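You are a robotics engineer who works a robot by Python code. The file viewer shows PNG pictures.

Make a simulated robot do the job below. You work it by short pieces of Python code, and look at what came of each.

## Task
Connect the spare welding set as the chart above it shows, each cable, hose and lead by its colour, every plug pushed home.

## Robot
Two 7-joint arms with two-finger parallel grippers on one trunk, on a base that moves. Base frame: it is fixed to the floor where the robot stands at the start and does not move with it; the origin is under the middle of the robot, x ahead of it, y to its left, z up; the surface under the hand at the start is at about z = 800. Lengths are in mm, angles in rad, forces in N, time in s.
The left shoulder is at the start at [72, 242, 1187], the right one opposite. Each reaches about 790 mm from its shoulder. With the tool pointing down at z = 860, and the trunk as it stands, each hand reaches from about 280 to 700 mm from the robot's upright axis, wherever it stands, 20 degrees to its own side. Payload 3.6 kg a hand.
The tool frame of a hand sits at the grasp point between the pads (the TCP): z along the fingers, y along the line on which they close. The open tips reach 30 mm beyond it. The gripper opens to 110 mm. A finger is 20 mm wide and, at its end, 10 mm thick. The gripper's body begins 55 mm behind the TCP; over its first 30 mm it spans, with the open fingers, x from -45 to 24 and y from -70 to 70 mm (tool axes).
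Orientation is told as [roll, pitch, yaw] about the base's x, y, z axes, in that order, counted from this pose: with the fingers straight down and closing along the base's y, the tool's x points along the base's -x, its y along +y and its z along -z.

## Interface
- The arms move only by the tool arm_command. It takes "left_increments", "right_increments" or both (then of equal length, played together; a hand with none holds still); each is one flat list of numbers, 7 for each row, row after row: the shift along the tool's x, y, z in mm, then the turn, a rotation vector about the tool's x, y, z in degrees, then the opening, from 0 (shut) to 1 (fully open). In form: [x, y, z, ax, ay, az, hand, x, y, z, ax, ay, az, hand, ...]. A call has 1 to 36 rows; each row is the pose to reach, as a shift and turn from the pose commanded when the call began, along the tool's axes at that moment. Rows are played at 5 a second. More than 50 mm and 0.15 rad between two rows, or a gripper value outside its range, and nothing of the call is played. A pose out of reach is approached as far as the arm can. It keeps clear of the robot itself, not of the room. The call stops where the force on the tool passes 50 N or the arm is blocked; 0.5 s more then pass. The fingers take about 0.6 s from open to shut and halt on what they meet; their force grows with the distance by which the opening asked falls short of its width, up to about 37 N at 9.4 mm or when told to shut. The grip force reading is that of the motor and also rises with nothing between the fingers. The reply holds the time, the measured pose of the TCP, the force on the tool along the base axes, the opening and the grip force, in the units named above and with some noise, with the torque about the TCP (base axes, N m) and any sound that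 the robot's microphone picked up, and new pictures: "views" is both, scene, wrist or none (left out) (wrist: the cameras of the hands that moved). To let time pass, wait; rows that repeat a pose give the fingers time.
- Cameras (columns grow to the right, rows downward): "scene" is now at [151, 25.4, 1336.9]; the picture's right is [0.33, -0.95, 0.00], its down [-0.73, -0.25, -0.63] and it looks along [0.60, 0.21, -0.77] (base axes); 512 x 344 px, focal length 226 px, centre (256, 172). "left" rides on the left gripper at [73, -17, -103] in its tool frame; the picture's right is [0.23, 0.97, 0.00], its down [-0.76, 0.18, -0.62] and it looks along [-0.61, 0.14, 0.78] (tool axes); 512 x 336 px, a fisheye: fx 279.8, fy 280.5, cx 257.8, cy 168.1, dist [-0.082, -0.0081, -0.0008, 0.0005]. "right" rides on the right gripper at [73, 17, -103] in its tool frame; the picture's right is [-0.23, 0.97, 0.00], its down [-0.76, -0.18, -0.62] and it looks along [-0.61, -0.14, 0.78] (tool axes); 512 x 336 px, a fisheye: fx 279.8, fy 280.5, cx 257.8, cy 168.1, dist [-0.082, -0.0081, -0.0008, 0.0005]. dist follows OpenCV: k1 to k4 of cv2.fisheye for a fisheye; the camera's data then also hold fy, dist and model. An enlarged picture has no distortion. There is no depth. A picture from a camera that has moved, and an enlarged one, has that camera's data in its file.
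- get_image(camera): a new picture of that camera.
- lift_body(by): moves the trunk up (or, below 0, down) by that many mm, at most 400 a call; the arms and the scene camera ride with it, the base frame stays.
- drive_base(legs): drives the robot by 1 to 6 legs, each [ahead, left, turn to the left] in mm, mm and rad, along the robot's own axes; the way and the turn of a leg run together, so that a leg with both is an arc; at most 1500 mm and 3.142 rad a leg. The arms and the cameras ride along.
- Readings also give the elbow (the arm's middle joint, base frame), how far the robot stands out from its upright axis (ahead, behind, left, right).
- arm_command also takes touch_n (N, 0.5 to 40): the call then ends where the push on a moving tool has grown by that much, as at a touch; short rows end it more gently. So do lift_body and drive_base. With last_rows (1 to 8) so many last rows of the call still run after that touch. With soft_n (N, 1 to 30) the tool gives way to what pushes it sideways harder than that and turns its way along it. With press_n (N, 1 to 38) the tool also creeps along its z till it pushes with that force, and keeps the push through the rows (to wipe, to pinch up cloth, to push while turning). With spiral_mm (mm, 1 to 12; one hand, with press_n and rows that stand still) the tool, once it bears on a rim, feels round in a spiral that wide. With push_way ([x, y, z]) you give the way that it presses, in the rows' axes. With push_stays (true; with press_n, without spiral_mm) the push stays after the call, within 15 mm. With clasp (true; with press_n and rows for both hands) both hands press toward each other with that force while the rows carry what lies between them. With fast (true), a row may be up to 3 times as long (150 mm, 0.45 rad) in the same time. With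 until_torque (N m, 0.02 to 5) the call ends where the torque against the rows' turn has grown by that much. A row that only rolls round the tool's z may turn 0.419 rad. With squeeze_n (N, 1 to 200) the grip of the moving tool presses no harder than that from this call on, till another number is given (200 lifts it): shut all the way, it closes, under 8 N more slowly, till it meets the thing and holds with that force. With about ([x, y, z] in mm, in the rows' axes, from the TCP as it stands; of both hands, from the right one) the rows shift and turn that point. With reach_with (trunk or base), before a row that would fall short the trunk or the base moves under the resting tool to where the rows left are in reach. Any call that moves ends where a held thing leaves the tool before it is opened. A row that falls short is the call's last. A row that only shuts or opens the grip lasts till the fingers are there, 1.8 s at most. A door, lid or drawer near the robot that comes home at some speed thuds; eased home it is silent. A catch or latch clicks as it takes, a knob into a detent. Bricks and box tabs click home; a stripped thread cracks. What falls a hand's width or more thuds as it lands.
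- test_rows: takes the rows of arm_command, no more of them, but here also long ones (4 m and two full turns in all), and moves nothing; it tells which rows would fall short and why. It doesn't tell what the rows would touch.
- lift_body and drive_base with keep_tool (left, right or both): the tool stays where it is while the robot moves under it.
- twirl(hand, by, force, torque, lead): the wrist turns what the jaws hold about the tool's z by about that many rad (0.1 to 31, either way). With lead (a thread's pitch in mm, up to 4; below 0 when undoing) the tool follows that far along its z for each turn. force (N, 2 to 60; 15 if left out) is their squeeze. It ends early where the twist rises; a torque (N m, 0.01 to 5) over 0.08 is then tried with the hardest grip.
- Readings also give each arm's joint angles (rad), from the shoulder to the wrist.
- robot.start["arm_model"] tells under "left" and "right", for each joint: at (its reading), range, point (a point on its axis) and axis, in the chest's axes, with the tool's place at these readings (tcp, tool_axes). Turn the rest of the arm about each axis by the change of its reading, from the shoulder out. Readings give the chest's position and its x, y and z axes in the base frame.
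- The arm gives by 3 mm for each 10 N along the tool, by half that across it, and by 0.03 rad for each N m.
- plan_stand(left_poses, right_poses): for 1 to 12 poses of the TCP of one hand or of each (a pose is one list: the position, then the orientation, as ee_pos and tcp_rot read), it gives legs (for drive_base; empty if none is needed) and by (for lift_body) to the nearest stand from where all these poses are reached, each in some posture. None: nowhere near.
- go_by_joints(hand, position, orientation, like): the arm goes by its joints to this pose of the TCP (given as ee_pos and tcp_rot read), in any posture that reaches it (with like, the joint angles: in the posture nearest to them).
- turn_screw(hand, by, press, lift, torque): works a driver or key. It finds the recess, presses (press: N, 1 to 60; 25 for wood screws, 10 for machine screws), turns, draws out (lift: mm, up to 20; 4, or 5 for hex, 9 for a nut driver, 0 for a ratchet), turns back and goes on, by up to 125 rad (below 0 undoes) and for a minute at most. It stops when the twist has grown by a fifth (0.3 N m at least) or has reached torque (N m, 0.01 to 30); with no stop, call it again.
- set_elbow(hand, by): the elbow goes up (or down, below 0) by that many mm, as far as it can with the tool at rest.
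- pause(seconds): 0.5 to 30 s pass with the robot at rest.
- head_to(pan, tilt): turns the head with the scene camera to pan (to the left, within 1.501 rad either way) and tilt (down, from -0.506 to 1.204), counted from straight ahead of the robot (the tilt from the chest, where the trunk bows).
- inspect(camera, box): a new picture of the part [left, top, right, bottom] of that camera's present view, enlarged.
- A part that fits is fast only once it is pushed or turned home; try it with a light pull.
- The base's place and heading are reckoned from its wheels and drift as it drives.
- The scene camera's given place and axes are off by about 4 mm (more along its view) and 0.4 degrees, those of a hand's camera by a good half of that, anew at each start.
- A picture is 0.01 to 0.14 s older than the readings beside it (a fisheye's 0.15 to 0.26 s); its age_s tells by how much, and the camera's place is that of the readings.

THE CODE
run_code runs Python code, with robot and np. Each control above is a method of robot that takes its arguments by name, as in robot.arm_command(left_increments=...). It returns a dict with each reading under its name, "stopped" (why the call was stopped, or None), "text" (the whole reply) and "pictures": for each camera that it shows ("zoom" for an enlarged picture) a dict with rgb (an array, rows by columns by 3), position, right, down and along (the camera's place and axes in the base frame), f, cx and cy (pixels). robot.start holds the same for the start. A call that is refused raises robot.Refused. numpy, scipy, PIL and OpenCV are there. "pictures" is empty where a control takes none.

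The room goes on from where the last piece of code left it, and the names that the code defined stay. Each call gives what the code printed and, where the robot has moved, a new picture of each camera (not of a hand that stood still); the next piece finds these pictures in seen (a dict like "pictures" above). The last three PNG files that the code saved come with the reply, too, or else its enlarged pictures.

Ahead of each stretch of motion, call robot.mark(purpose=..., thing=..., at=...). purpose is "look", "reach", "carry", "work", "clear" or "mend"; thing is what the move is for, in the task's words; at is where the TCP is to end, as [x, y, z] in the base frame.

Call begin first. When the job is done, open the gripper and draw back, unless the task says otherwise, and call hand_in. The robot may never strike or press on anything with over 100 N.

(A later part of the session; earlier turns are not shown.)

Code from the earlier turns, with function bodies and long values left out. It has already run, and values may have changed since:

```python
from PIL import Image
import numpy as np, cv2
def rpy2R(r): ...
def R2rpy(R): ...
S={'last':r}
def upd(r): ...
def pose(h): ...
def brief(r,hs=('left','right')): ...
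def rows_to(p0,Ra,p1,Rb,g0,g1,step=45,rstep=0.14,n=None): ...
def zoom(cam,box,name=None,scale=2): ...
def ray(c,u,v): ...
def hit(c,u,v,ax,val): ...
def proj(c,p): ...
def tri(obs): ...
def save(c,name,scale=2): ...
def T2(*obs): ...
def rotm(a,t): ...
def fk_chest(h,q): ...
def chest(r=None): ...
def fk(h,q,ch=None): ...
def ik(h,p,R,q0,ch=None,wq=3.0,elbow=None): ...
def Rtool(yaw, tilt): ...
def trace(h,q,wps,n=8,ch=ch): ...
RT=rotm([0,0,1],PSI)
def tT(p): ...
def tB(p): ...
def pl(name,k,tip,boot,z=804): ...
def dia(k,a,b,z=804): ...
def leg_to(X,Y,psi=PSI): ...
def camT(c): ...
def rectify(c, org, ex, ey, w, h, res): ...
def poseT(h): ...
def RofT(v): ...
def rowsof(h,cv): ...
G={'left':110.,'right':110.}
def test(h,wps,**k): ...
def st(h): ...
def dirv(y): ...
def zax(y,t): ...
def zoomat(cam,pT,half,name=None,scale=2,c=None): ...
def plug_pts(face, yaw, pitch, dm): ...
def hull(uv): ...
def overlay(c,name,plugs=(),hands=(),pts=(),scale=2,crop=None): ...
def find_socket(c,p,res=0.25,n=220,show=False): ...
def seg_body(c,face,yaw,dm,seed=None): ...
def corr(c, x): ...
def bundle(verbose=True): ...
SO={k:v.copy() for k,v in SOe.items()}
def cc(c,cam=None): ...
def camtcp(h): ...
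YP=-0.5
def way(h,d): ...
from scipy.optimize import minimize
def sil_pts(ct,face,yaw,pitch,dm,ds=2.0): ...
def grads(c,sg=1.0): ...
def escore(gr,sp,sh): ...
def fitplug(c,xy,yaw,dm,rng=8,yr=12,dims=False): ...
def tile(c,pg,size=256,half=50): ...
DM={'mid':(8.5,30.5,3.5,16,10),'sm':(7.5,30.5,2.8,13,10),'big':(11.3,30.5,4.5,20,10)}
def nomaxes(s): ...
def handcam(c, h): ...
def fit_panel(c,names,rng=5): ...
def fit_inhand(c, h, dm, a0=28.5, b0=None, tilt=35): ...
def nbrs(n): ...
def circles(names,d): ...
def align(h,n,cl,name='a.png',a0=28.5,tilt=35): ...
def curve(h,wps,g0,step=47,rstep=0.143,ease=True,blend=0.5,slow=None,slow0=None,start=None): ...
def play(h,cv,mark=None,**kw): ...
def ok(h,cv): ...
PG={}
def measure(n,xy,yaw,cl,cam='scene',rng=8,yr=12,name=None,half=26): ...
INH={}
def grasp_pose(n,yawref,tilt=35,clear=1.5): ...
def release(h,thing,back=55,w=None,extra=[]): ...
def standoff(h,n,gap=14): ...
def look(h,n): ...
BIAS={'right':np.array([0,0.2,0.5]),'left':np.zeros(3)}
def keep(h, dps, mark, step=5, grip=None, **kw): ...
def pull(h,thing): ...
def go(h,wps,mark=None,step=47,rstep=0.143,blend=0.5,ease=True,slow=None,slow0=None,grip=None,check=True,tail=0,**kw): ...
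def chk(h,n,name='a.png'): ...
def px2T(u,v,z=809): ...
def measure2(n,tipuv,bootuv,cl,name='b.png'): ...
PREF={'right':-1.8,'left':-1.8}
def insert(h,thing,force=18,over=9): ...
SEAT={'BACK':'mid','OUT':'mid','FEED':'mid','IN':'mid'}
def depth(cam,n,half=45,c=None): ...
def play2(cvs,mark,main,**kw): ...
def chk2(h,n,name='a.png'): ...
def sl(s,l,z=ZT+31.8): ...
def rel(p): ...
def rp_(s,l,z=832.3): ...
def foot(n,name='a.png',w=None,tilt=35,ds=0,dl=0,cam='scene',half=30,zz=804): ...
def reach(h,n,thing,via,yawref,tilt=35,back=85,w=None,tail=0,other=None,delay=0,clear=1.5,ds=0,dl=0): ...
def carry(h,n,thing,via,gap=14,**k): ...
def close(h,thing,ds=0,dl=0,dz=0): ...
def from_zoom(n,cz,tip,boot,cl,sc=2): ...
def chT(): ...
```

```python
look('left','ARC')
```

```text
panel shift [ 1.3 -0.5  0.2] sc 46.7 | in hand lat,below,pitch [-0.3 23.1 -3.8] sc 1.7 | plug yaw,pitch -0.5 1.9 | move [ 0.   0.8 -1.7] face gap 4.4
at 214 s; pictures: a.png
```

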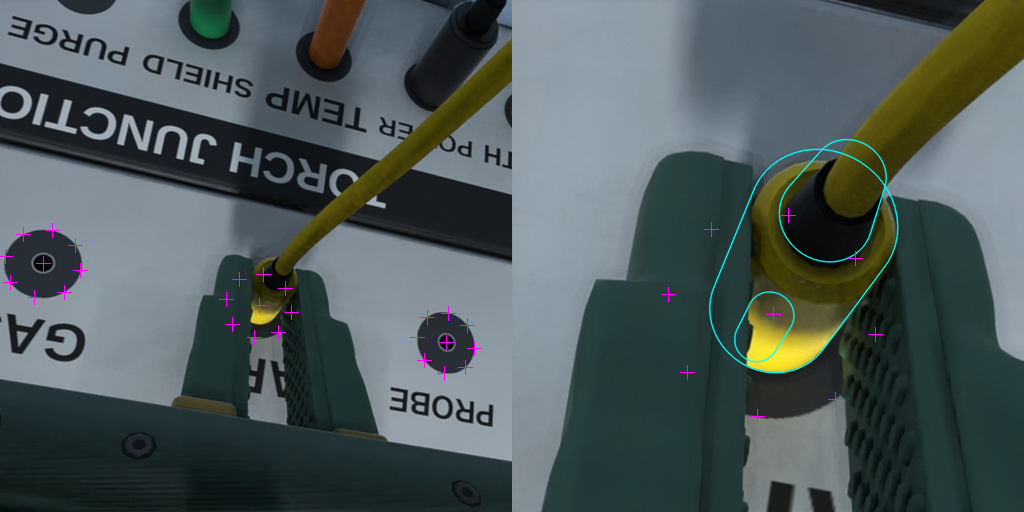

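```python
def release(h,thing,back=55,w=None,extra=[],tail=0):
    v=poseT(h);w=w or S['last'][h+'_grip_width']+12
    return go(h,[[*(v[:3]-zax(v[3],v[4])*back),v[3],v[4],w]]+extra,mark=('clear',thing),grip=w,slow0=(50,15),tail=tail)
if pull('left','yellow plug'):
    SEAT['ARC']='sm'
    release('left','yellow plug in Controller ARC')
    ts=[depth('left','ARC'),depth('scene','REMOTE')]
    t=measure2('orN',(256,205),(236,211),'sm',None)
    z=zoomat('scene',[560,260,830],85,'a.png')
    im=foot('orN',None);Image.fromarray(np.hstack([im,np.vstack(ts)])).save('b.png')
```

```text
t 215.5 left [703.5 198.8 991.3  -0.8  41.    0.1] F [ 1.8 -0.2  0.3] w 13.3 gf 36.6 q [ 1.91  0.21 -2.03  1.35  1.4  -1.11  1.71] el [ 419.  421. 1230.] ["stopped in row 4 (left hand): the force on the tool changed by as much as was asked; the commanded pose now lies on the row's line, as far along as the tool got"]
held moved -0.2
t 217.0 left [ 668.7  198.9 1032.5   -0.8   41.     0.1] F [0.9 0.7 0. ] w 24.9 gf 0.0 q [ 2.02  0.28 -2.01  1.55  1.46 -1.23  1.82] el [ 409.  442. 1263.] []
ARC gap 0.25 sc 4.1 shift -1.5 2.0
REMOTE gap 0.50 sc 3.8 shift 0.0 0.0
orN [534.  154.1 808. ] yaw -70.0 sc 3.43
orN [534.1 154.  808. ] yaw -69.9 sc 3.38
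at 217 s; pictures: scene, left, a.png, b.png
```

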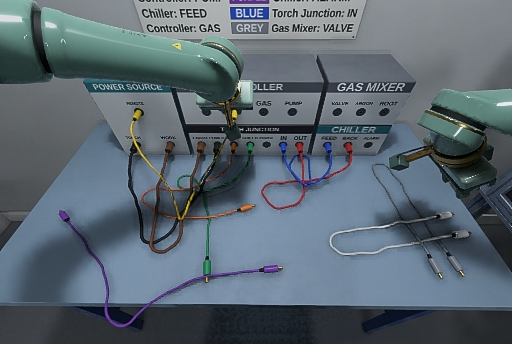

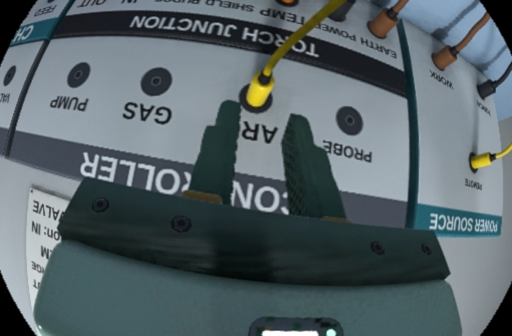

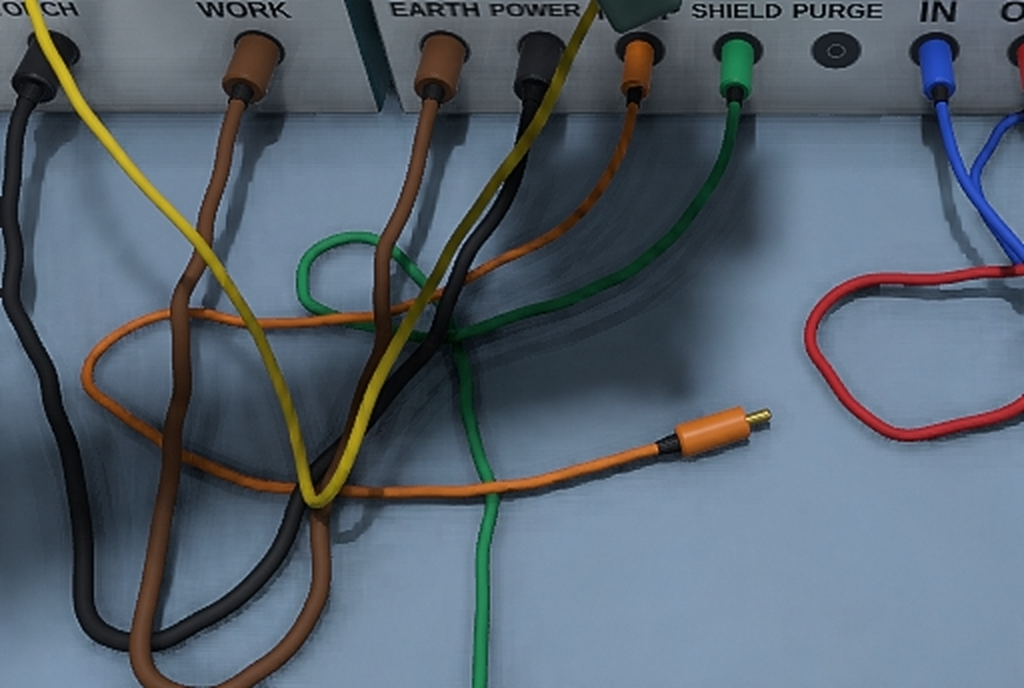

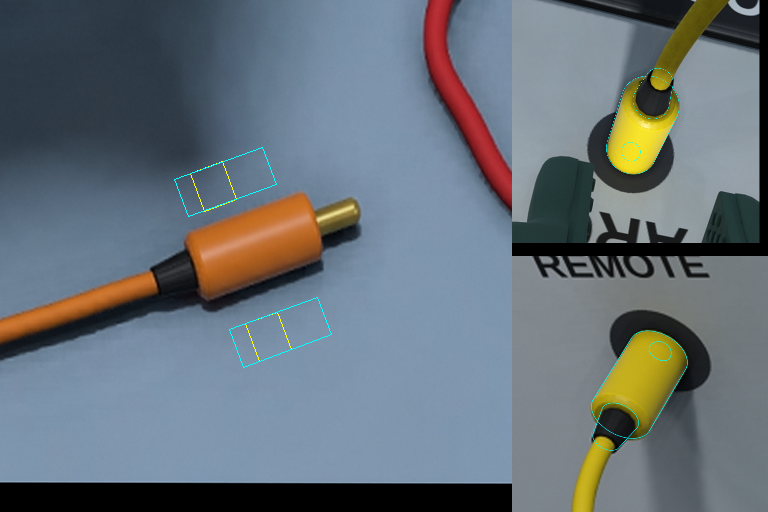

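```python
reach('left','orN','orange lead, second plug',[[550,195,1015,-45,35,30]],-70,tail=1)
chk2('left','orN')
```

```text
t 219.8 left [522.1 182.3 832.6 -69.6  35.1  -0.4] F [ 0.1  0.3 -0.2] w 29.2 gf 0.1 q [ 1.59  0.53 -2.05  1.73  1.4  -0.52  0.26] el [ 387.  519. 1134.] []
along 30.7 lat 1.6 below 24.6
at 220 s; pictures: scene, left, a.png
```

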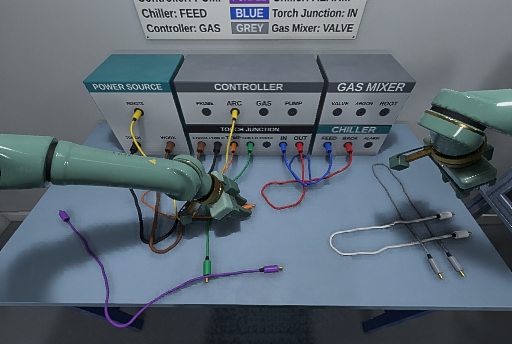

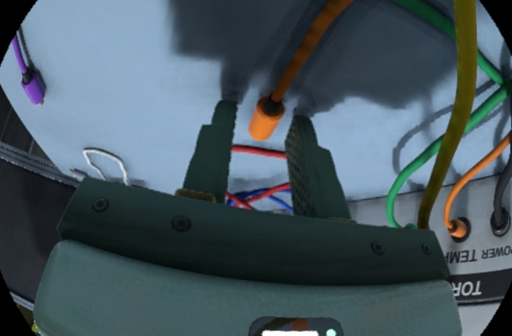

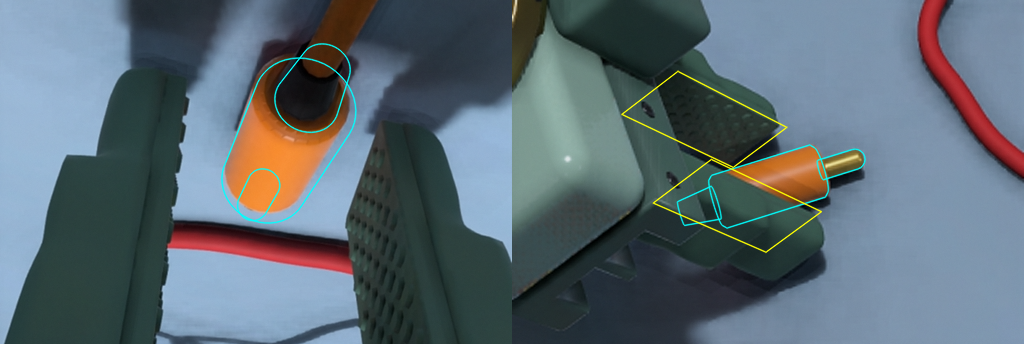

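```python
carry('left','PROBE','orange lead to Controller PROBE',[[512,188,975,-65,35,0],[600,272,1030,-5,35,0]]);
```

```text
t 223.3 left [683.7 280.2 995.1  -0.8  35.    0.2] F [-0.  -0.7 -1.1] w 13.3 gf 36.8 q [ 1.95  0.45 -2.01  1.52  1.5  -1.13  1.56] el [ 397.  495. 1237.] []
panel shift [ 5.2  0.4 -2.1] sc 21.6 | in hand lat,below,pitch [-0.4 25.5 -1.7] sc 1.8 | plug yaw,pitch -0.7 -1.8 | move [ 0.   0.8 -1.2] face gap 31.0
at 223 s; pictures: scene, left, a.png
```

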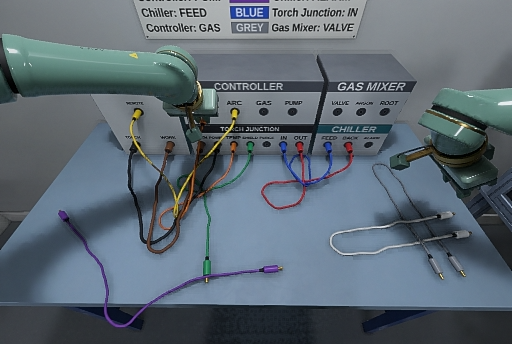

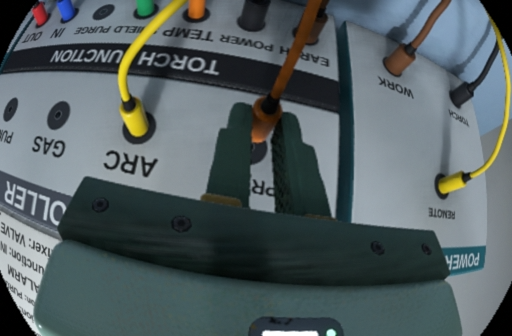

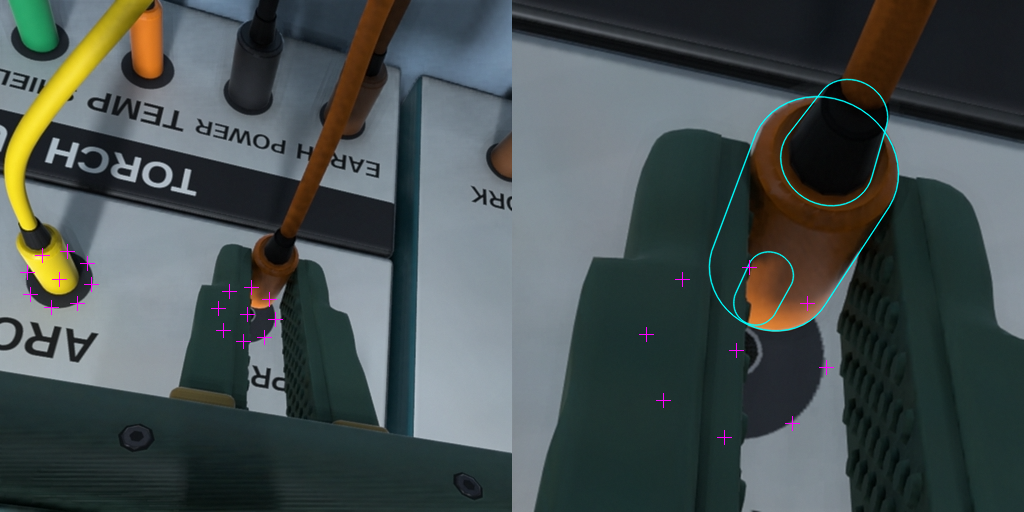

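```python
def fit_panel(c,names,rng=5):
    ct=camT(c);g=cv2.GaussianBlur(np.log(c['rgb'].astype(np.float32).mean(2)+8),(0,0),1.0)
    gx=cv2.Sobel(g,cv2.CV_32F,1,0)/8;gy=cv2.Sobel(g,cv2.CV_32F,0,1)/8
    t=np.linspace(0,2*np.pi,72,endpoint=False);C=np.stack([0*t,np.cos(t),np.sin(t)],1)
    base=np.vstack([SO[n]+C*12.85 for n in names]);out=np.vstack([SO[n]+C*13.85 for n in names])
    nn=proj(ct,out)-proj(ct,base);nn/=np.linalg.norm(nn,axis=1)[:,None]
    def sc(d):
        uv=(proj(ct,base+d)-.5).astype(np.float32)
        a=cv2.remap(gx,uv[None,:,0],uv[None,:,1],cv2.INTER_LINEAR)[0];b=cv2.remap(gy,uv[None,:,0],uv[None,:,1],cv2.INTER_LINEAR)[0]
        return np.maximum(a*nn[:,0]+b*nn[:,1]-0.7*np.abs(a*nn[:,1]-b*nn[:,0]),0).sum()
    gg=np.arange(-rng,rng+.1,0.5);best=max((sc(np.array([1.7,y,z])),1.7,y,z) for y in gg for z in gg)
    x0=np.array(best[1:],float)
    s=minimize(lambda x:-sc(x)+1.0*(x[0]-1.7)**2,x0,method='Nelder-Mead',options=dict(initial_simplex=np.vstack([x0,x0+np.eye(3)*0.5]),xatol=0.03,fatol=1e-3))
    return s.x,-s.fun
look('left','PROBE')
assert np.linalg.norm(INH['left']['e'])<2
if insert('left','orange plug in Controller PROBE') and pull('left','orange plug'):
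    SEAT['PROBE']='sm'
    release('left','orange plug in Controller PROBE')
    ts=[depth('left','PROBE'),measure2('puN',(60,209),(68,223),'sm',None)[32:288,32:288],measure('whF',(510,-369),-84,'mid',rng=12)[32:288,32:288]]
    Image.fromarray(np.hstack(ts)).save('b.png')
```

```text
panel shift [ 2.2  1.3 -1.2] sc 17.4 | in hand lat,below,pitch [-0.5 25.5 -1.5] sc 1.8 | plug yaw,pitch -0.7 -1.6 | move [ 0.   1.8 -0.4] face gap 28.1
t 225.2 left [696.5 281.2 995.6  -0.   33.9   0.2] F [-7.6  2.1  0.2] w 13.3 gf 37.6 q [ 1.93  0.41 -2.01  1.42  1.56 -1.12  1.49] el [ 402.  482. 1236.] ["stopped in row 7 (left hand): the force on the tool changed by as much as was asked; the commanded pose now lies on the row's line, as far along as the tool got"]
went 12.7 of 26.3 False
at 225 s; pictures: scene, left, a.png
```

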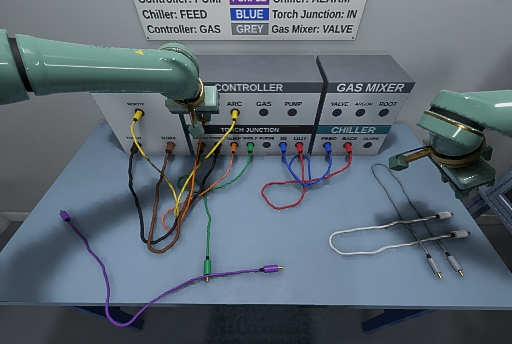

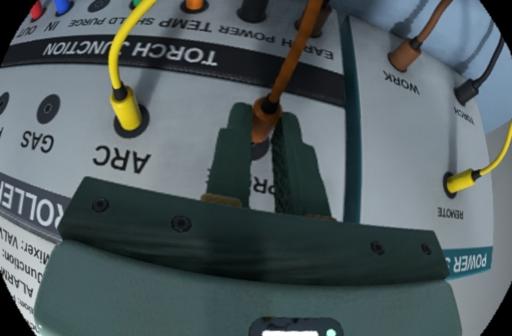

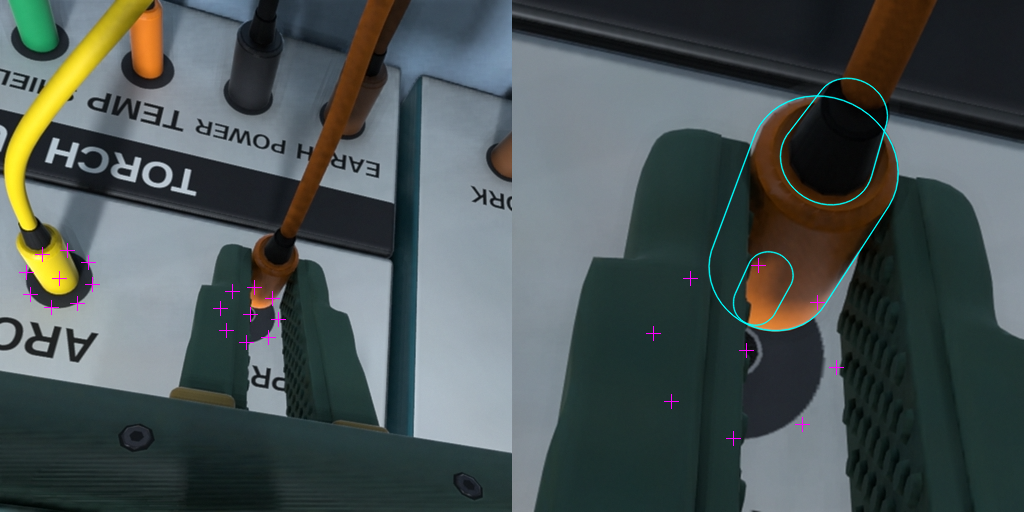

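```python
def fit_own(c,n,d0,rng=2.5):
    ct=camT(c);g=cv2.GaussianBlur(np.log(c['rgb'].astype(np.float32).mean(2)+8),(0,0),1.5)
    gx=cv2.Sobel(g,cv2.CV_32F,1,0)/8;gy=cv2.Sobel(g,cv2.CV_32F,0,1)/8
    t=np.linspace(0,2*np.pi,180,endpoint=False);C=np.stack([0*t,np.cos(t),np.sin(t)],1)
    base=SO[n]+C*12.9;nn=proj(ct,SO[n]+C*13.9)-proj(ct,base);nn/=np.linalg.norm(nn,axis=1)[:,None]
    def sc(d):
        uv=(proj(ct,base+[d0[0],*d])-.5).astype(np.float32)
        a=cv2.remap(gx,uv[None,:,0],uv[None,:,1],cv2.INTER_LINEAR)[0];b=cv2.remap(gy,uv[None,:,0],uv[None,:,1],cv2.INTER_LINEAR)[0]
        return np.maximum(a*nn[:,0]+b*nn[:,1]-2.5*np.abs(a*nn[:,1]-b*nn[:,0]),0).sum()
    gg=np.arange(-rng,rng+.01,0.125);b,y,z=max((sc((d0[1]+y,d0[2]+z)),d0[1]+y,d0[2]+z) for y in gg for z in gg)
    return np.array([d0[0],y,z]),b
def align(h,n,cl,name='a.png',a0=28.5,tilt=35):
    v=poseT(h);fc=v[:3]+dirv(v[3])*(a0-10)-[0,0,22]
    cw=handcam(zoomat(h,fc,125),h);cp=handcam(zoomat(h,fc+dirv(v[3])*12,50),h)
    d0,s1=fit_panel(cw,nbrs(n));d,s3=fit_own(cp,n,d0);x,pg,s2=fit_inhand(cp,h,DM[cl],a0=a0,tilt=tilt)
    tgt=SO[n]+d;ax=dirv(pg[1])*np.cos(np.radians(pg[2]))+[0,0,np.sin(np.radians(pg[2]))]
    tipc=pg[0]+ax*DM[cl][3]*0.6;e=tgt-tipc;gap=e@dirv(YP);e=e-gap*dirv(YP)
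    print('panel',np.round(d0,1),'own',np.round(d,1),'sc %.1f %.1f'%(s1,s3),'| in hand lat,below,pitch',np.round(x,1),'sc %.1f'%s2,'| plug yaw,pitch %.1f %.1f'%(pg[1],pg[2]),'| move',np.round(e,1),'face gap %.1f'%((tgt-pg[0])@dirv(YP)))
    a=overlay(cw,None,[],pts=circles(nbrs(n),d0),scale=1);b=overlay(cp,None,[pg],scale=1)
    t=np.linspace(0,2*np.pi,40,endpoint=False)
    for rad in(12.9,DM[cl][2]+0.8):
        for u,w in proj(camT(cp),tgt+np.stack([0*t,np.cos(t),np.sin(t)],1)*rad)[::1 if rad>10 else 3]: cv2.circle(b,(int(u),int(w)),1,(255,0,255),-1)
    Image.fromarray(np.hstack([a,b])).save(name)
    return e,(tgt-pg[0])@dirv(YP),pg
look('left','PROBE')
```

```text
panel [ 2.4  0.6 -0.2] own [ 2.4  0.3 -0.2] sc 20.7 8.2 | in hand lat,below,pitch [-0.4 25.5 -1.9] sc 1.8 | plug yaw,pitch 0.1 -3.1 | move [-0.  -0.9  0.9] face gap 16.0
at 225 s; pictures: a.png
```

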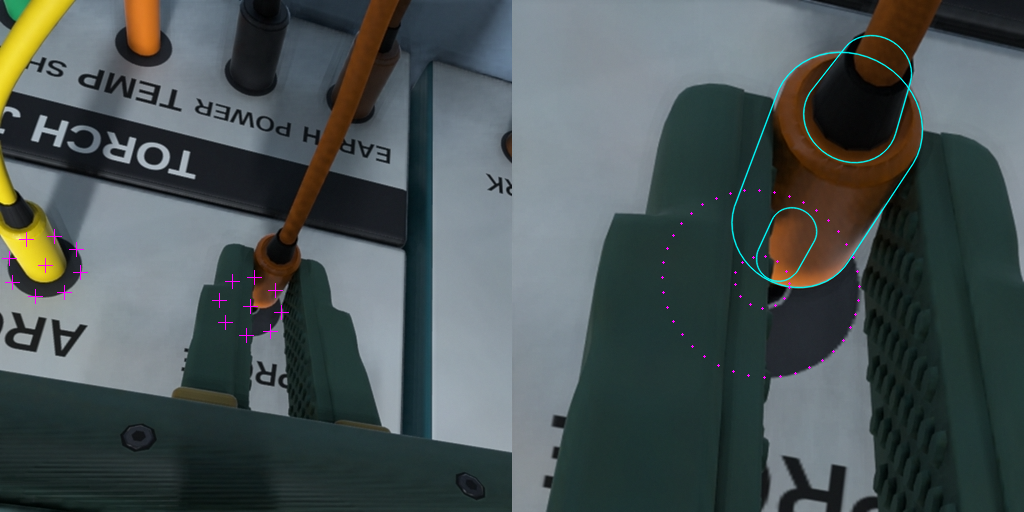

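```python
v=poseT('left');w=v.copy();w[:3]+=[-8,-1.3,0.4]
play('left',np.array([[*w,0]]*2),('mend','orange plug off the rim of Controller PROBE'))
look('left','PROBE')
```

```text
t 226.3 left [691.3 278.7 997.2  -0.6  35.2   0.1] F [-0.2  0.5 -0.7] w 13.3 gf 37.6 q [ 1.94  0.43 -2.02  1.48  1.5  -1.12  1.54] el [ 398.  492. 1238.] []
panel [ 2.2 -1.2  1. ] own [ 2.2 -1.6  1.2] sc 20.6 8.2 | in hand lat,below,pitch [-0.4 25.5 -1.8] sc 1.9 | plug yaw,pitch -0.5 -1.6 | move [ 0.   0.1 -0.3] face gap 20.4
at 226 s; pictures: scene, left, a.png
```

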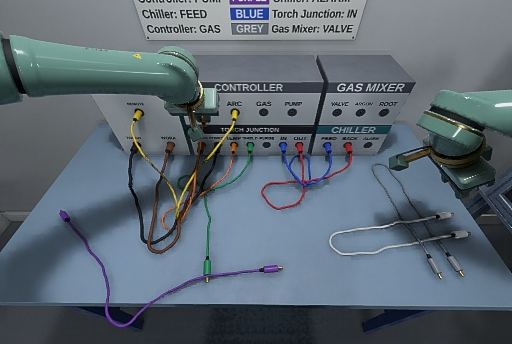

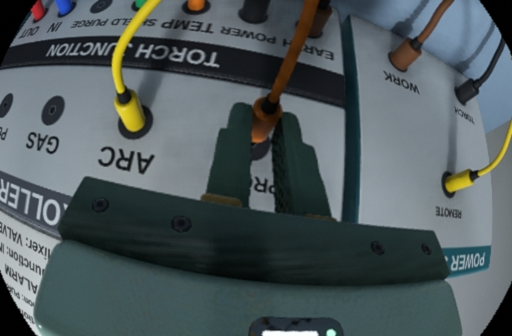

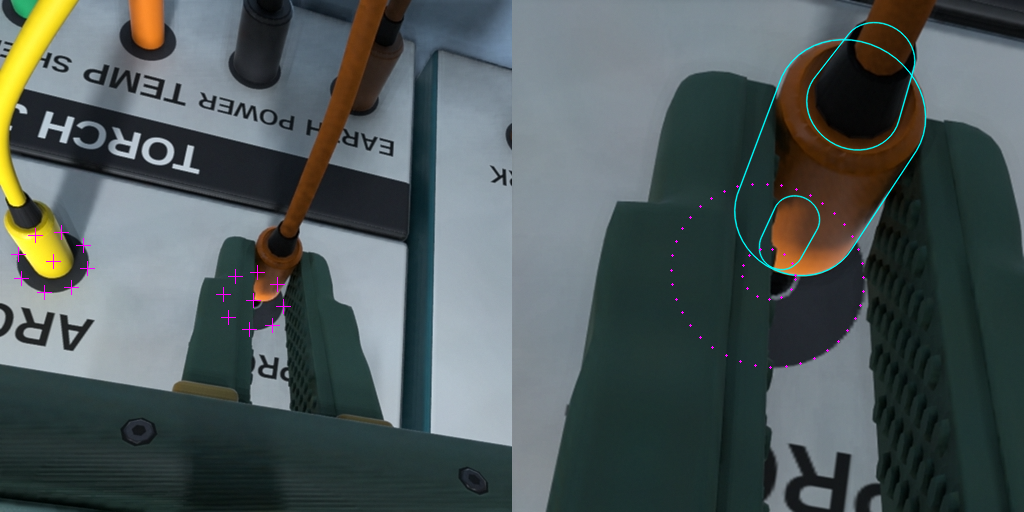

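```python
def insert(h,thing,force=18,over=9):
    I=INH[h];e=I['e']+BIAS[h];d=dirv(YP);v=poseT(h);g=I['gap']-1.8;pg=I['pg']
    dp=pg[2]-PREF[h];dy=(pg[1]-YP+180)%360-180
    dp=0.8*dp if abs(dp)>1.5 else 0;dy=dy if abs(dy)>1.0 else 0
    v1=v.copy();v1[4]-=dp;v1[3]-=dy
    tipc=pg[0]+(dirv(pg[1])*np.cos(np.radians(pg[2]))+[0,0,np.sin(np.radians(pg[2]))])*DM[I['cl']][3]*0.6
    Q=RT.T@RofT(v1)@RofT(v).T@RT;v1[:3]=tipc+e+Q@(v[:3]-tipc)
    x0=v1[0];cv=[];a=min(5,max(0.5,g-DM[I['cl']][3]-5))
    for s in(0.5,1):
        w=v+(v1-v)*s;w[:3]+=d*a*s;cv.append([*w,0])
    n=int(np.ceil((g+over-a)/4.5))
    for i in range(n):
        w=v1.copy();w[:3]+=d*(a+(g+over-a)*(i+1)/n);cv.append([*w,0])
    r=play(h,np.array(cv),('work',thing+' pushed home'),touch_n=force)
    x1=poseT(h)[0];print('went %.1f of %.1f'%(x1-x0,g),'snap' in r['text']);I['xhome']=x1;I['xgoal']=x0+g
    return 'snap' in r['text'] and x1-x0>g-4
if insert('left','orange plug in Controller PROBE') and pull('left','orange plug'):
    SEAT['PROBE']='sm'
    release('left','orange plug in Controller PROBE')
    ts=[depth('left','PROBE'),measure2('puN',(60,209),(68,223),'sm',None)[32:288,32:288],measure('whF',(510,-369),-84,'mid',rng=12)[32:288,32:288]]
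    Image.fromarray(np.hstack(ts)).save('b.png')
```

```text
t 228.6 left [706.9 279.6 997.6  -0.6  34.6  -0.1] F [-7.6  1.1  2.4] w 13.3 gf 36.7 q [ 1.91  0.4  -1.99  1.36  1.55 -1.11  1.44] el [ 401.  479. 1231.] ['heard: snap', "stopped in row 8 (left hand): the force on the tool changed by as much as was asked; the commanded pose now lies on the row's line, as far along as the tool got"]
went 15.7 of 18.6 True
t 229.9 left [706.8 279.7 997.2  -0.8  35.1  -0.1] F [ 1.8 -3.1 -1.5] w 13.3 gf 37.1 q [ 1.91  0.41 -1.99  1.39  1.53 -1.1   1.46] el [ 401.  482. 1232.] ["stopped in row 4 (left hand): the force on the tool changed by as much as was asked; the commanded pose now lies on the row's line, as far along as the tool got"]
held moved -0.2
t 231.2 left [ 674.5  281.5 1041.6   -0.4   35.1   -0. ] F [-0.4  0.9 -0.1] w 25.3 gf 0.0 q [ 2.02  0.48 -1.98  1.56  1.59 -1.22  1.56] el [ 388.  501. 1263.] []
PROBE gap 0.50 sc 3.0 shift 1.0 0.8
puN [514.1 663.4 808. ] yaw 49.8 sc 2.78
puN [514.2 663.4 808. ] yaw 49.8 sc 2.73
whF [ 506.3 -369.3  809. ] yaw -80.0 sc 2.58
at 231 s; pictures: scene, left, b.png
```

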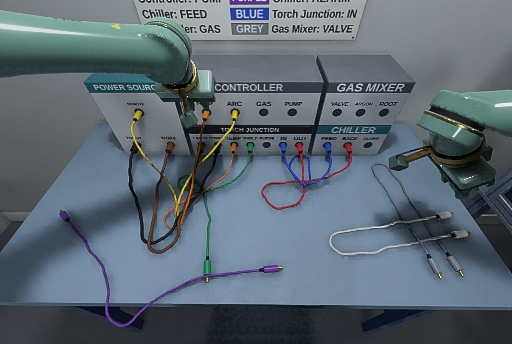

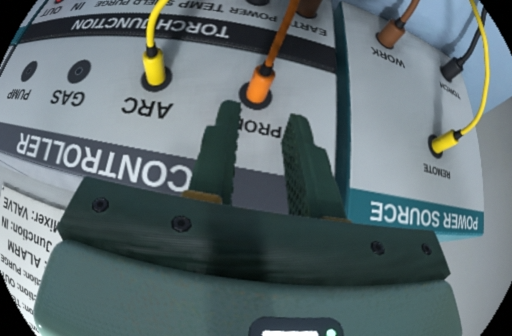

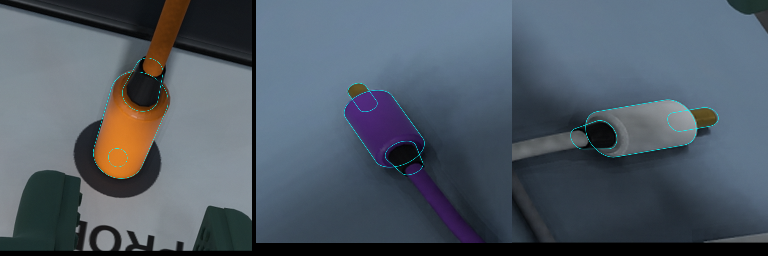

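```python
Image.fromarray(np.hstack([foot('whF',None),foot('puN',None,tilt=43)])).save('a.png')
for tl in(35,40,43,46):
    t=np.radians(tl);a=10*np.cos(t)+30*np.sin(t)+4.1;b=30*np.cos(t)+10*np.sin(t)+1.5-7.5;s=SO['PUMP']
    cv=curve('left',[[640,60,1020,0,tl,25],[s[0]-a+8,s[1],s[2]+b,YP,tl,25]],25);print(tl,robot.test_rows(left_increments=rowsof('left',cv))['text'])
```

```text
35 left hand would fall short: row 8 (row 8: joint 2 at its end (1 is at the shoulder); short by 8.0 mm and 0.0 rad; the last pose is in reach with the trunk moved by -50.0 mm; with reach_with the robot looks for a place from which the rows are in reach)
40 every row is in reach
43 every row is in reach
46 every row is in reach
at 231 s; pictures: scene, a.png
```

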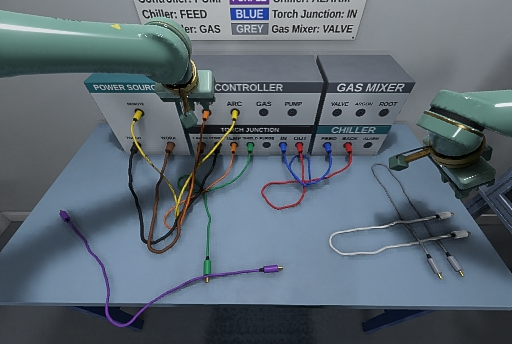

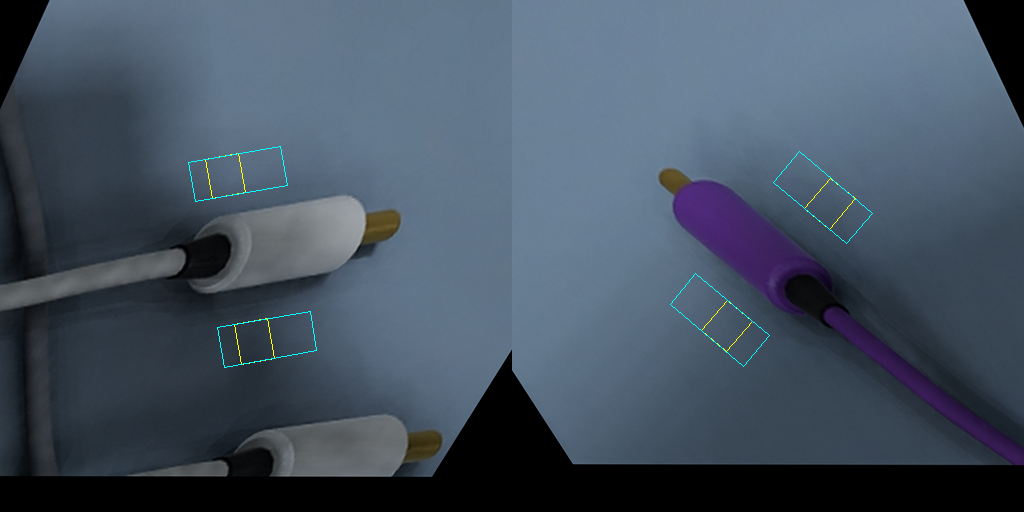

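```python
gp,y,w=grasp_pose('puN',50,43);pre=gp-zax(y,43)*90
reach('right','whF','white hose, first plug',[],-80,tail=1,other=[[590,330,1060,10,38,30],[480,520,1010,40,43,30],[*pre,y,43,30]])
chk2('right','whF')
```

```text
t 234.5 right [ 501.4 -339.9  831.4  -80.2   35.     0.2] F [-0.9 -0.8  0.3] w 31.3 gf 0.1 q [ 1.81  0.99 -2.36  1.7  -2.6   1.48 -1.18] el [ 299. -351. 1178.] []
t 234.5 left [456.3 591.1 897.6  49.7  43.1   0.3] F [0.4 0.  0.4] w 29.3 gf 0.0 q [ 1.78  1.36 -2.19  2.22  0.99 -1.68  2.56] el [ 200.  682. 1171.] []
along 29.8 lat -0.2 below 22.4
at 235 s; pictures: scene, right, left, a.png
```

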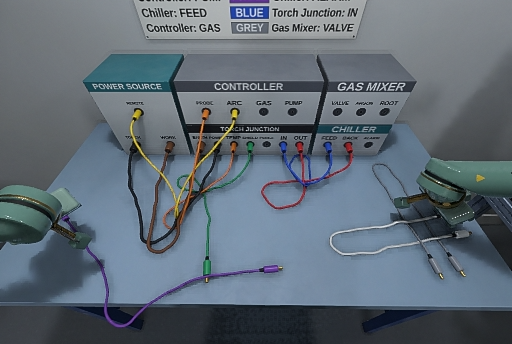

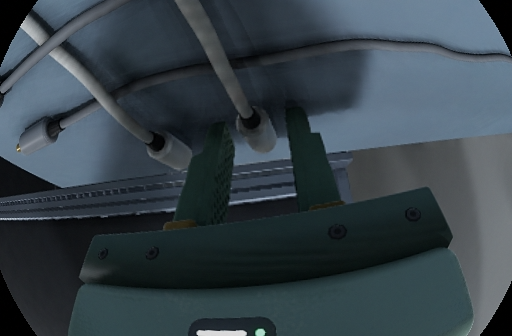

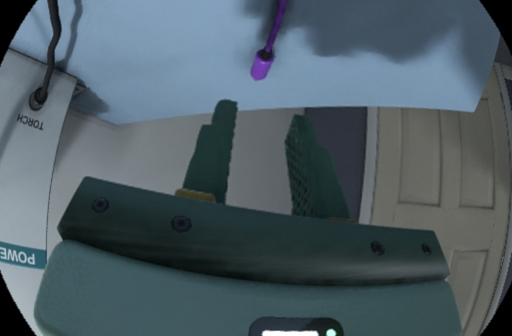

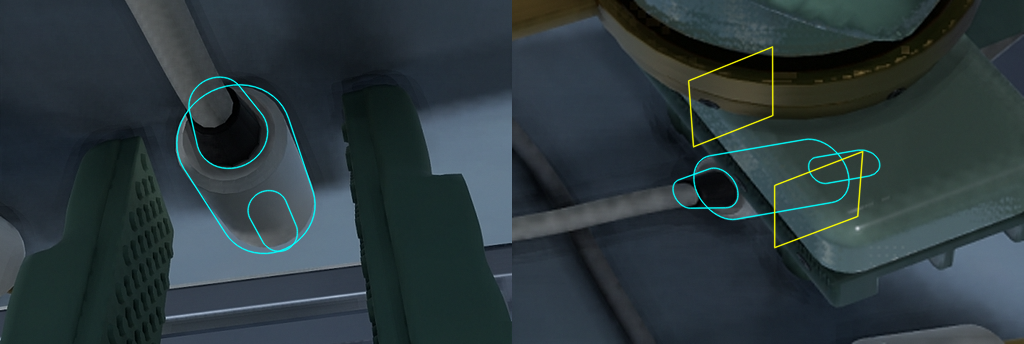

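```python
carry('right','PURGE','white hose to Torch Junction PURGE',[[497,-315,920,-78,35,0],[550,-80,985,-35,35,0],[635,100,925,-2,35,0]]);
```

```text
t 239.0 right [679.2 107.3 872.1  -0.6  34.8  -0. ] F [ 0.7 -0.  -1.4] w 15.3 gf 37.0 q [ 1.65  0.09 -2.04  1.17 -2.42  1.07 -1.98] el [ 418. -105. 1154.] []
panel [ 1.9 -2.4 -1. ] own [ 1.9 -2.6 -1. ] sc 59.3 12.4 | in hand lat,below,pitch [-0.1 23.7 -2.5] sc 1.9 | plug yaw,pitch -0.6 -2.8 | move [-0. -2.  0.] face gap 31.3
at 239 s; pictures: scene, right, a.png
```

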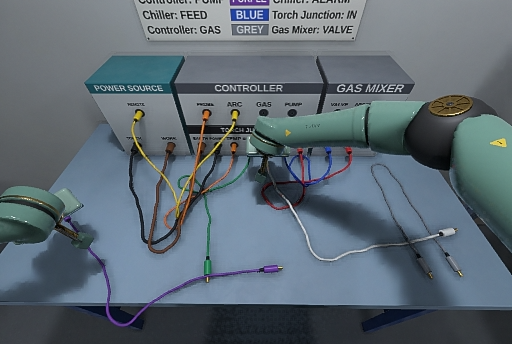

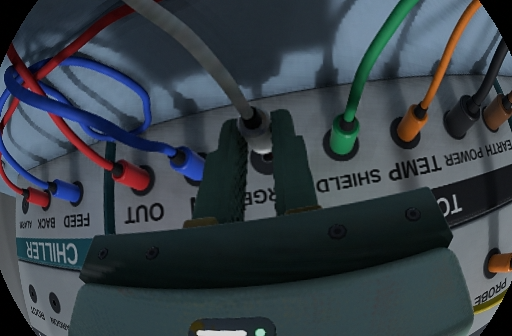

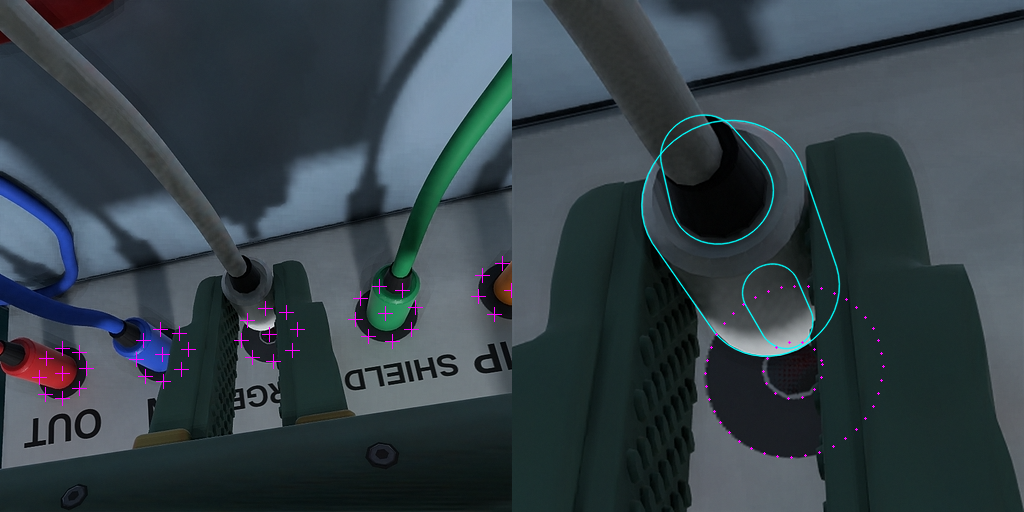

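```python
if insert('right','white plug in Torch Junction PURGE') and pull('right','white plug'):
    SEAT['PURGE']='mid'
    release('right','white plug in Torch Junction PURGE')
    ts=[depth('right','PURGE'),measure('puN',PG['puN'][0],50,'sm',cam='left',half=50)[32:288,32:288],measure2('puF',(285,268),(262,270),'sm',None)[32:288,32:288]]
    Image.fromarray(np.hstack(ts)).save('b.png')
```

```text
t 241.5 right [708.3 107.9 871.9  -0.4  35.3   0.3] F [3.2 0.2 0.6] w 15.3 gf 37.2 q [ 1.61  0.05 -2.01  1.   -2.34  1.01 -2.09] el [ 418.  -88. 1143.] ['heard: snap', "stopped in row 10 (right hand): the force on the tool changed by as much as was asked; the commanded pose now lies on the row's line, as far along as the tool got"]
went 29.1 of 29.5 True
t 242.4 right [708.2 107.5 871.6  -0.2  35.6   0.5] F [3.  3.3 0.3] w 15.3 gf 37.1 q [ 1.61  0.06 -2.02  1.02 -2.35  1.   -2.08] el [ 419.  -90. 1143.] ["stopped in row 2 (right hand): the force on the tool changed by as much as was asked; the commanded pose now lies on the row's line, as far along as the tool got"]
held moved -0.2
t 244.0 right [675.1 104.8 917.6  -0.3  34.9  -0.3] F [-0.4  0.9  0.1] w 27.5 gf 0.0 q [ 1.76  0.13 -2.04  1.29 -2.38  1.14 -2.  ] el [ 421. -117. 1188.] []
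PURGE gap 0.25 sc 2.4 shift -0.2 -0.2
puN [514.5 662.4 808. ] yaw 50.2 sc 3.12
puF [369.   92.9 808. ] yaw -84.1 sc 3.19
puF [369.1  93.  808. ] yaw -84.2 sc 3.13
at 244 s; pictures: scene, right, b.png
```

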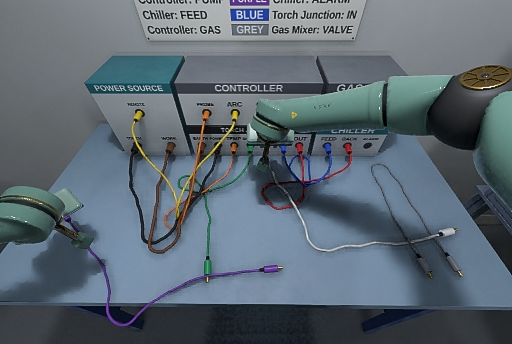

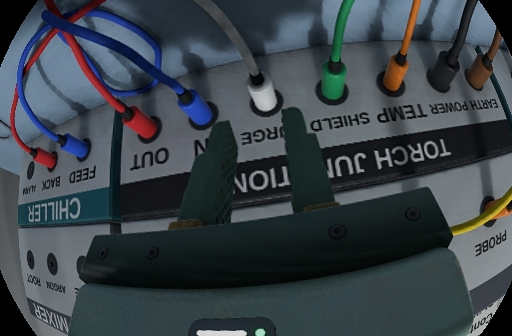

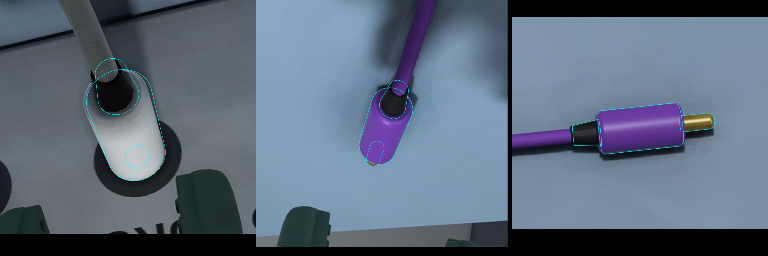

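```python
def reach_cv(h,n,via,yawref,tilt=35,back=85,w=None,clear=1.5,direct=False):
    gp,y,w0=grasp_pose(n,yawref,tilt,clear);w=w or w0;pre=gp-zax(y,tilt)*back
    return curve(h,via+([] if direct else [[*pre,y,tilt,w]])+[[*gp,y,tilt,w]],G[h],slow=(70,10)),gp,y
def note_in(h,n,gp,y,tilt):
    v=poseT(h);f=PG[n][0];d=f-v[:3]
    INH[h]=dict(n=n,cl=PG[n][2],a=0.7*d@dirv(y)+0.3*(f-gp)@dirv(y),b=-0.7*d[2]+0.3*(gp-f)[2],tilt=tilt);print('along %.1f lat %.1f below %.1f'%(d@dirv(y),d@dirv(y+90),-d[2]))
cR,gR,yR_=reach_cv('right','puF',[[520,120,965,-55,35,30]],-84)
cL,gL,yL_=reach_cv('left','puN',[],50,tilt=43,direct=True)
cR=np.vstack([cR,cR[-1:]])
play2({'right':cR,'left':cL},('reach','purple lead, both plugs'),'right')
note_in('right','puF',gR,yR_,35);note_in('left','puN',gL,yL_,43)
Image.fromarray(np.hstack([chk('left','puN',None),chk('right','puF',None)])).save('a.png')
```

```text
t 248.2 right [366.  124.8 832.4 -84.4  35.2  -0.1] F [-0.9  0.5 -0.4] w 29.8 gf 0.0 q [ 1.53 -0.18 -2.07  1.59 -2.4   2.14 -0.56] el [ 402.  -18. 1122.] []
t 248.2 left [492.6 638.4 831.1  49.7  43.2   0.3] F [ 0.1 -1.1  0. ] w 29.3 gf 0.0 q [ 1.51  1.25 -2.08  1.87  0.79 -1.36  2.44] el [ 226.  668. 1149.] []
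along 31.9 lat -0.2 below 24.4
along 32.4 lat -1.5 below 23.1
at 248 s; pictures: scene, right, left, a.png
```

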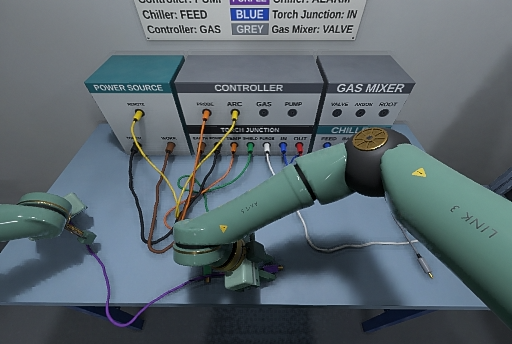

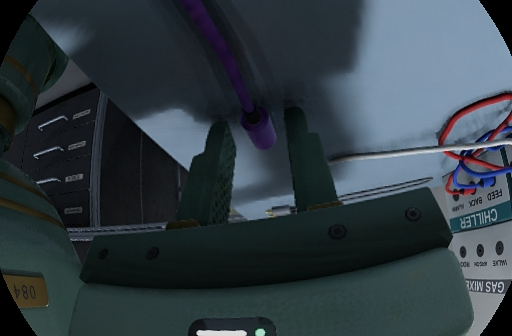

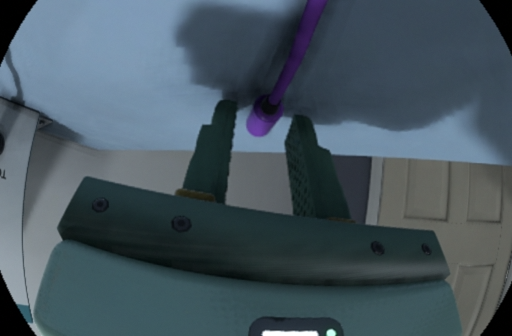

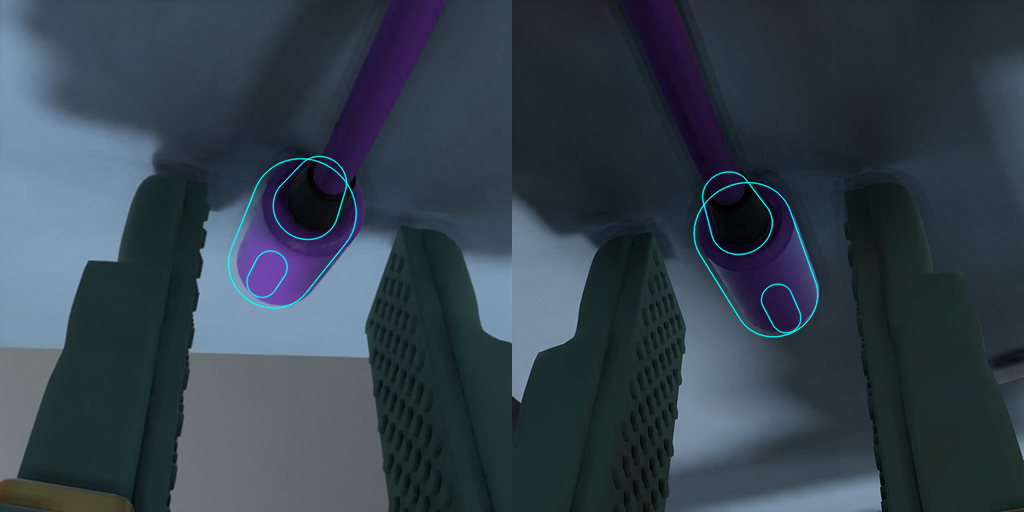

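```python
cR=np.vstack([[*poseT('right'),0],curve('right',[[385,85,985,-80,35,0],[520,-140,1030,-35,35,0],[630,-215,935,-2,35,0],standoff('right','ALARM')],0,slow=(60,12),slow0=(40,20),step=42)])
cL=np.vstack([[*poseT('left'),0],curve('left',[[480,610,990,45,43,0],[490,300,1090,10,43,0],[600,60,1055,0,43,0],standoff('left','PUMP')],0,slow=(60,12),slow0=(40,20))])
cL=np.vstack([cL,cL[-1:]]);n=min(len(cL),len(cR));print(len(cL),len(cR),np.round(np.linalg.norm(cL[:n,:3]-cR[:n,:3],axis=1)))
play2({'right':cR,'left':cL},('carry','purple lead to Chiller ALARM and Controller PUMP'),'right')
look('right','ALARM')
import shutil;shutil.copy('a.png','b.png')
look('left','PUMP')
```

```text
21 18 [529. 529. 529. 524. 513. 502. 491. 480. 470. 459. 448. 433. 416. 398. 381. 358. 327. 303.]
t 253.4 right [ 680.3 -216.9  872.7   -0.4   35.4   -0.2] F [-0.2 -0.5 -0.9] w 13.5 gf 36.8 q [ 1.73  0.81 -2.17  1.37 -2.18  0.62 -2.33] el [ 343. -307. 1181.] []
t 253.4 left [682.8  39.5 997.4  -0.1  43.3  -0.3] F [-0.1 -0.5  0.1] w 13.2 gf 36.8 q [ 1.64 -0.21 -1.67  0.93  1.24 -1.41  1.72] el [ 407.  288. 1168.] []
panel [ 1.8 -1.3 -0.5] own [ 1.8 -1.2 -0.7] sc 26.0 12.0 | in hand lat,below,pitch [ 0.1 25.5 -1.9] sc 1.9 | plug yaw,pitch -0.5 -1.4 | move [-0.  -0.5  0.9] face gap 25.3
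panel [ 1.6 -0.1  1.2] own [ 1.6 -0.1  1.2] sc 27.5 8.3 | in hand lat,below,pitch [ 0.2 24.1  0.7] sc 2.5 | plug yaw,pitch -0.3 1.0 | move [-0.  -0.4 -2.3] face gap 24.1
at 253 s; pictures: scene, right, left, b.png, a.png
```

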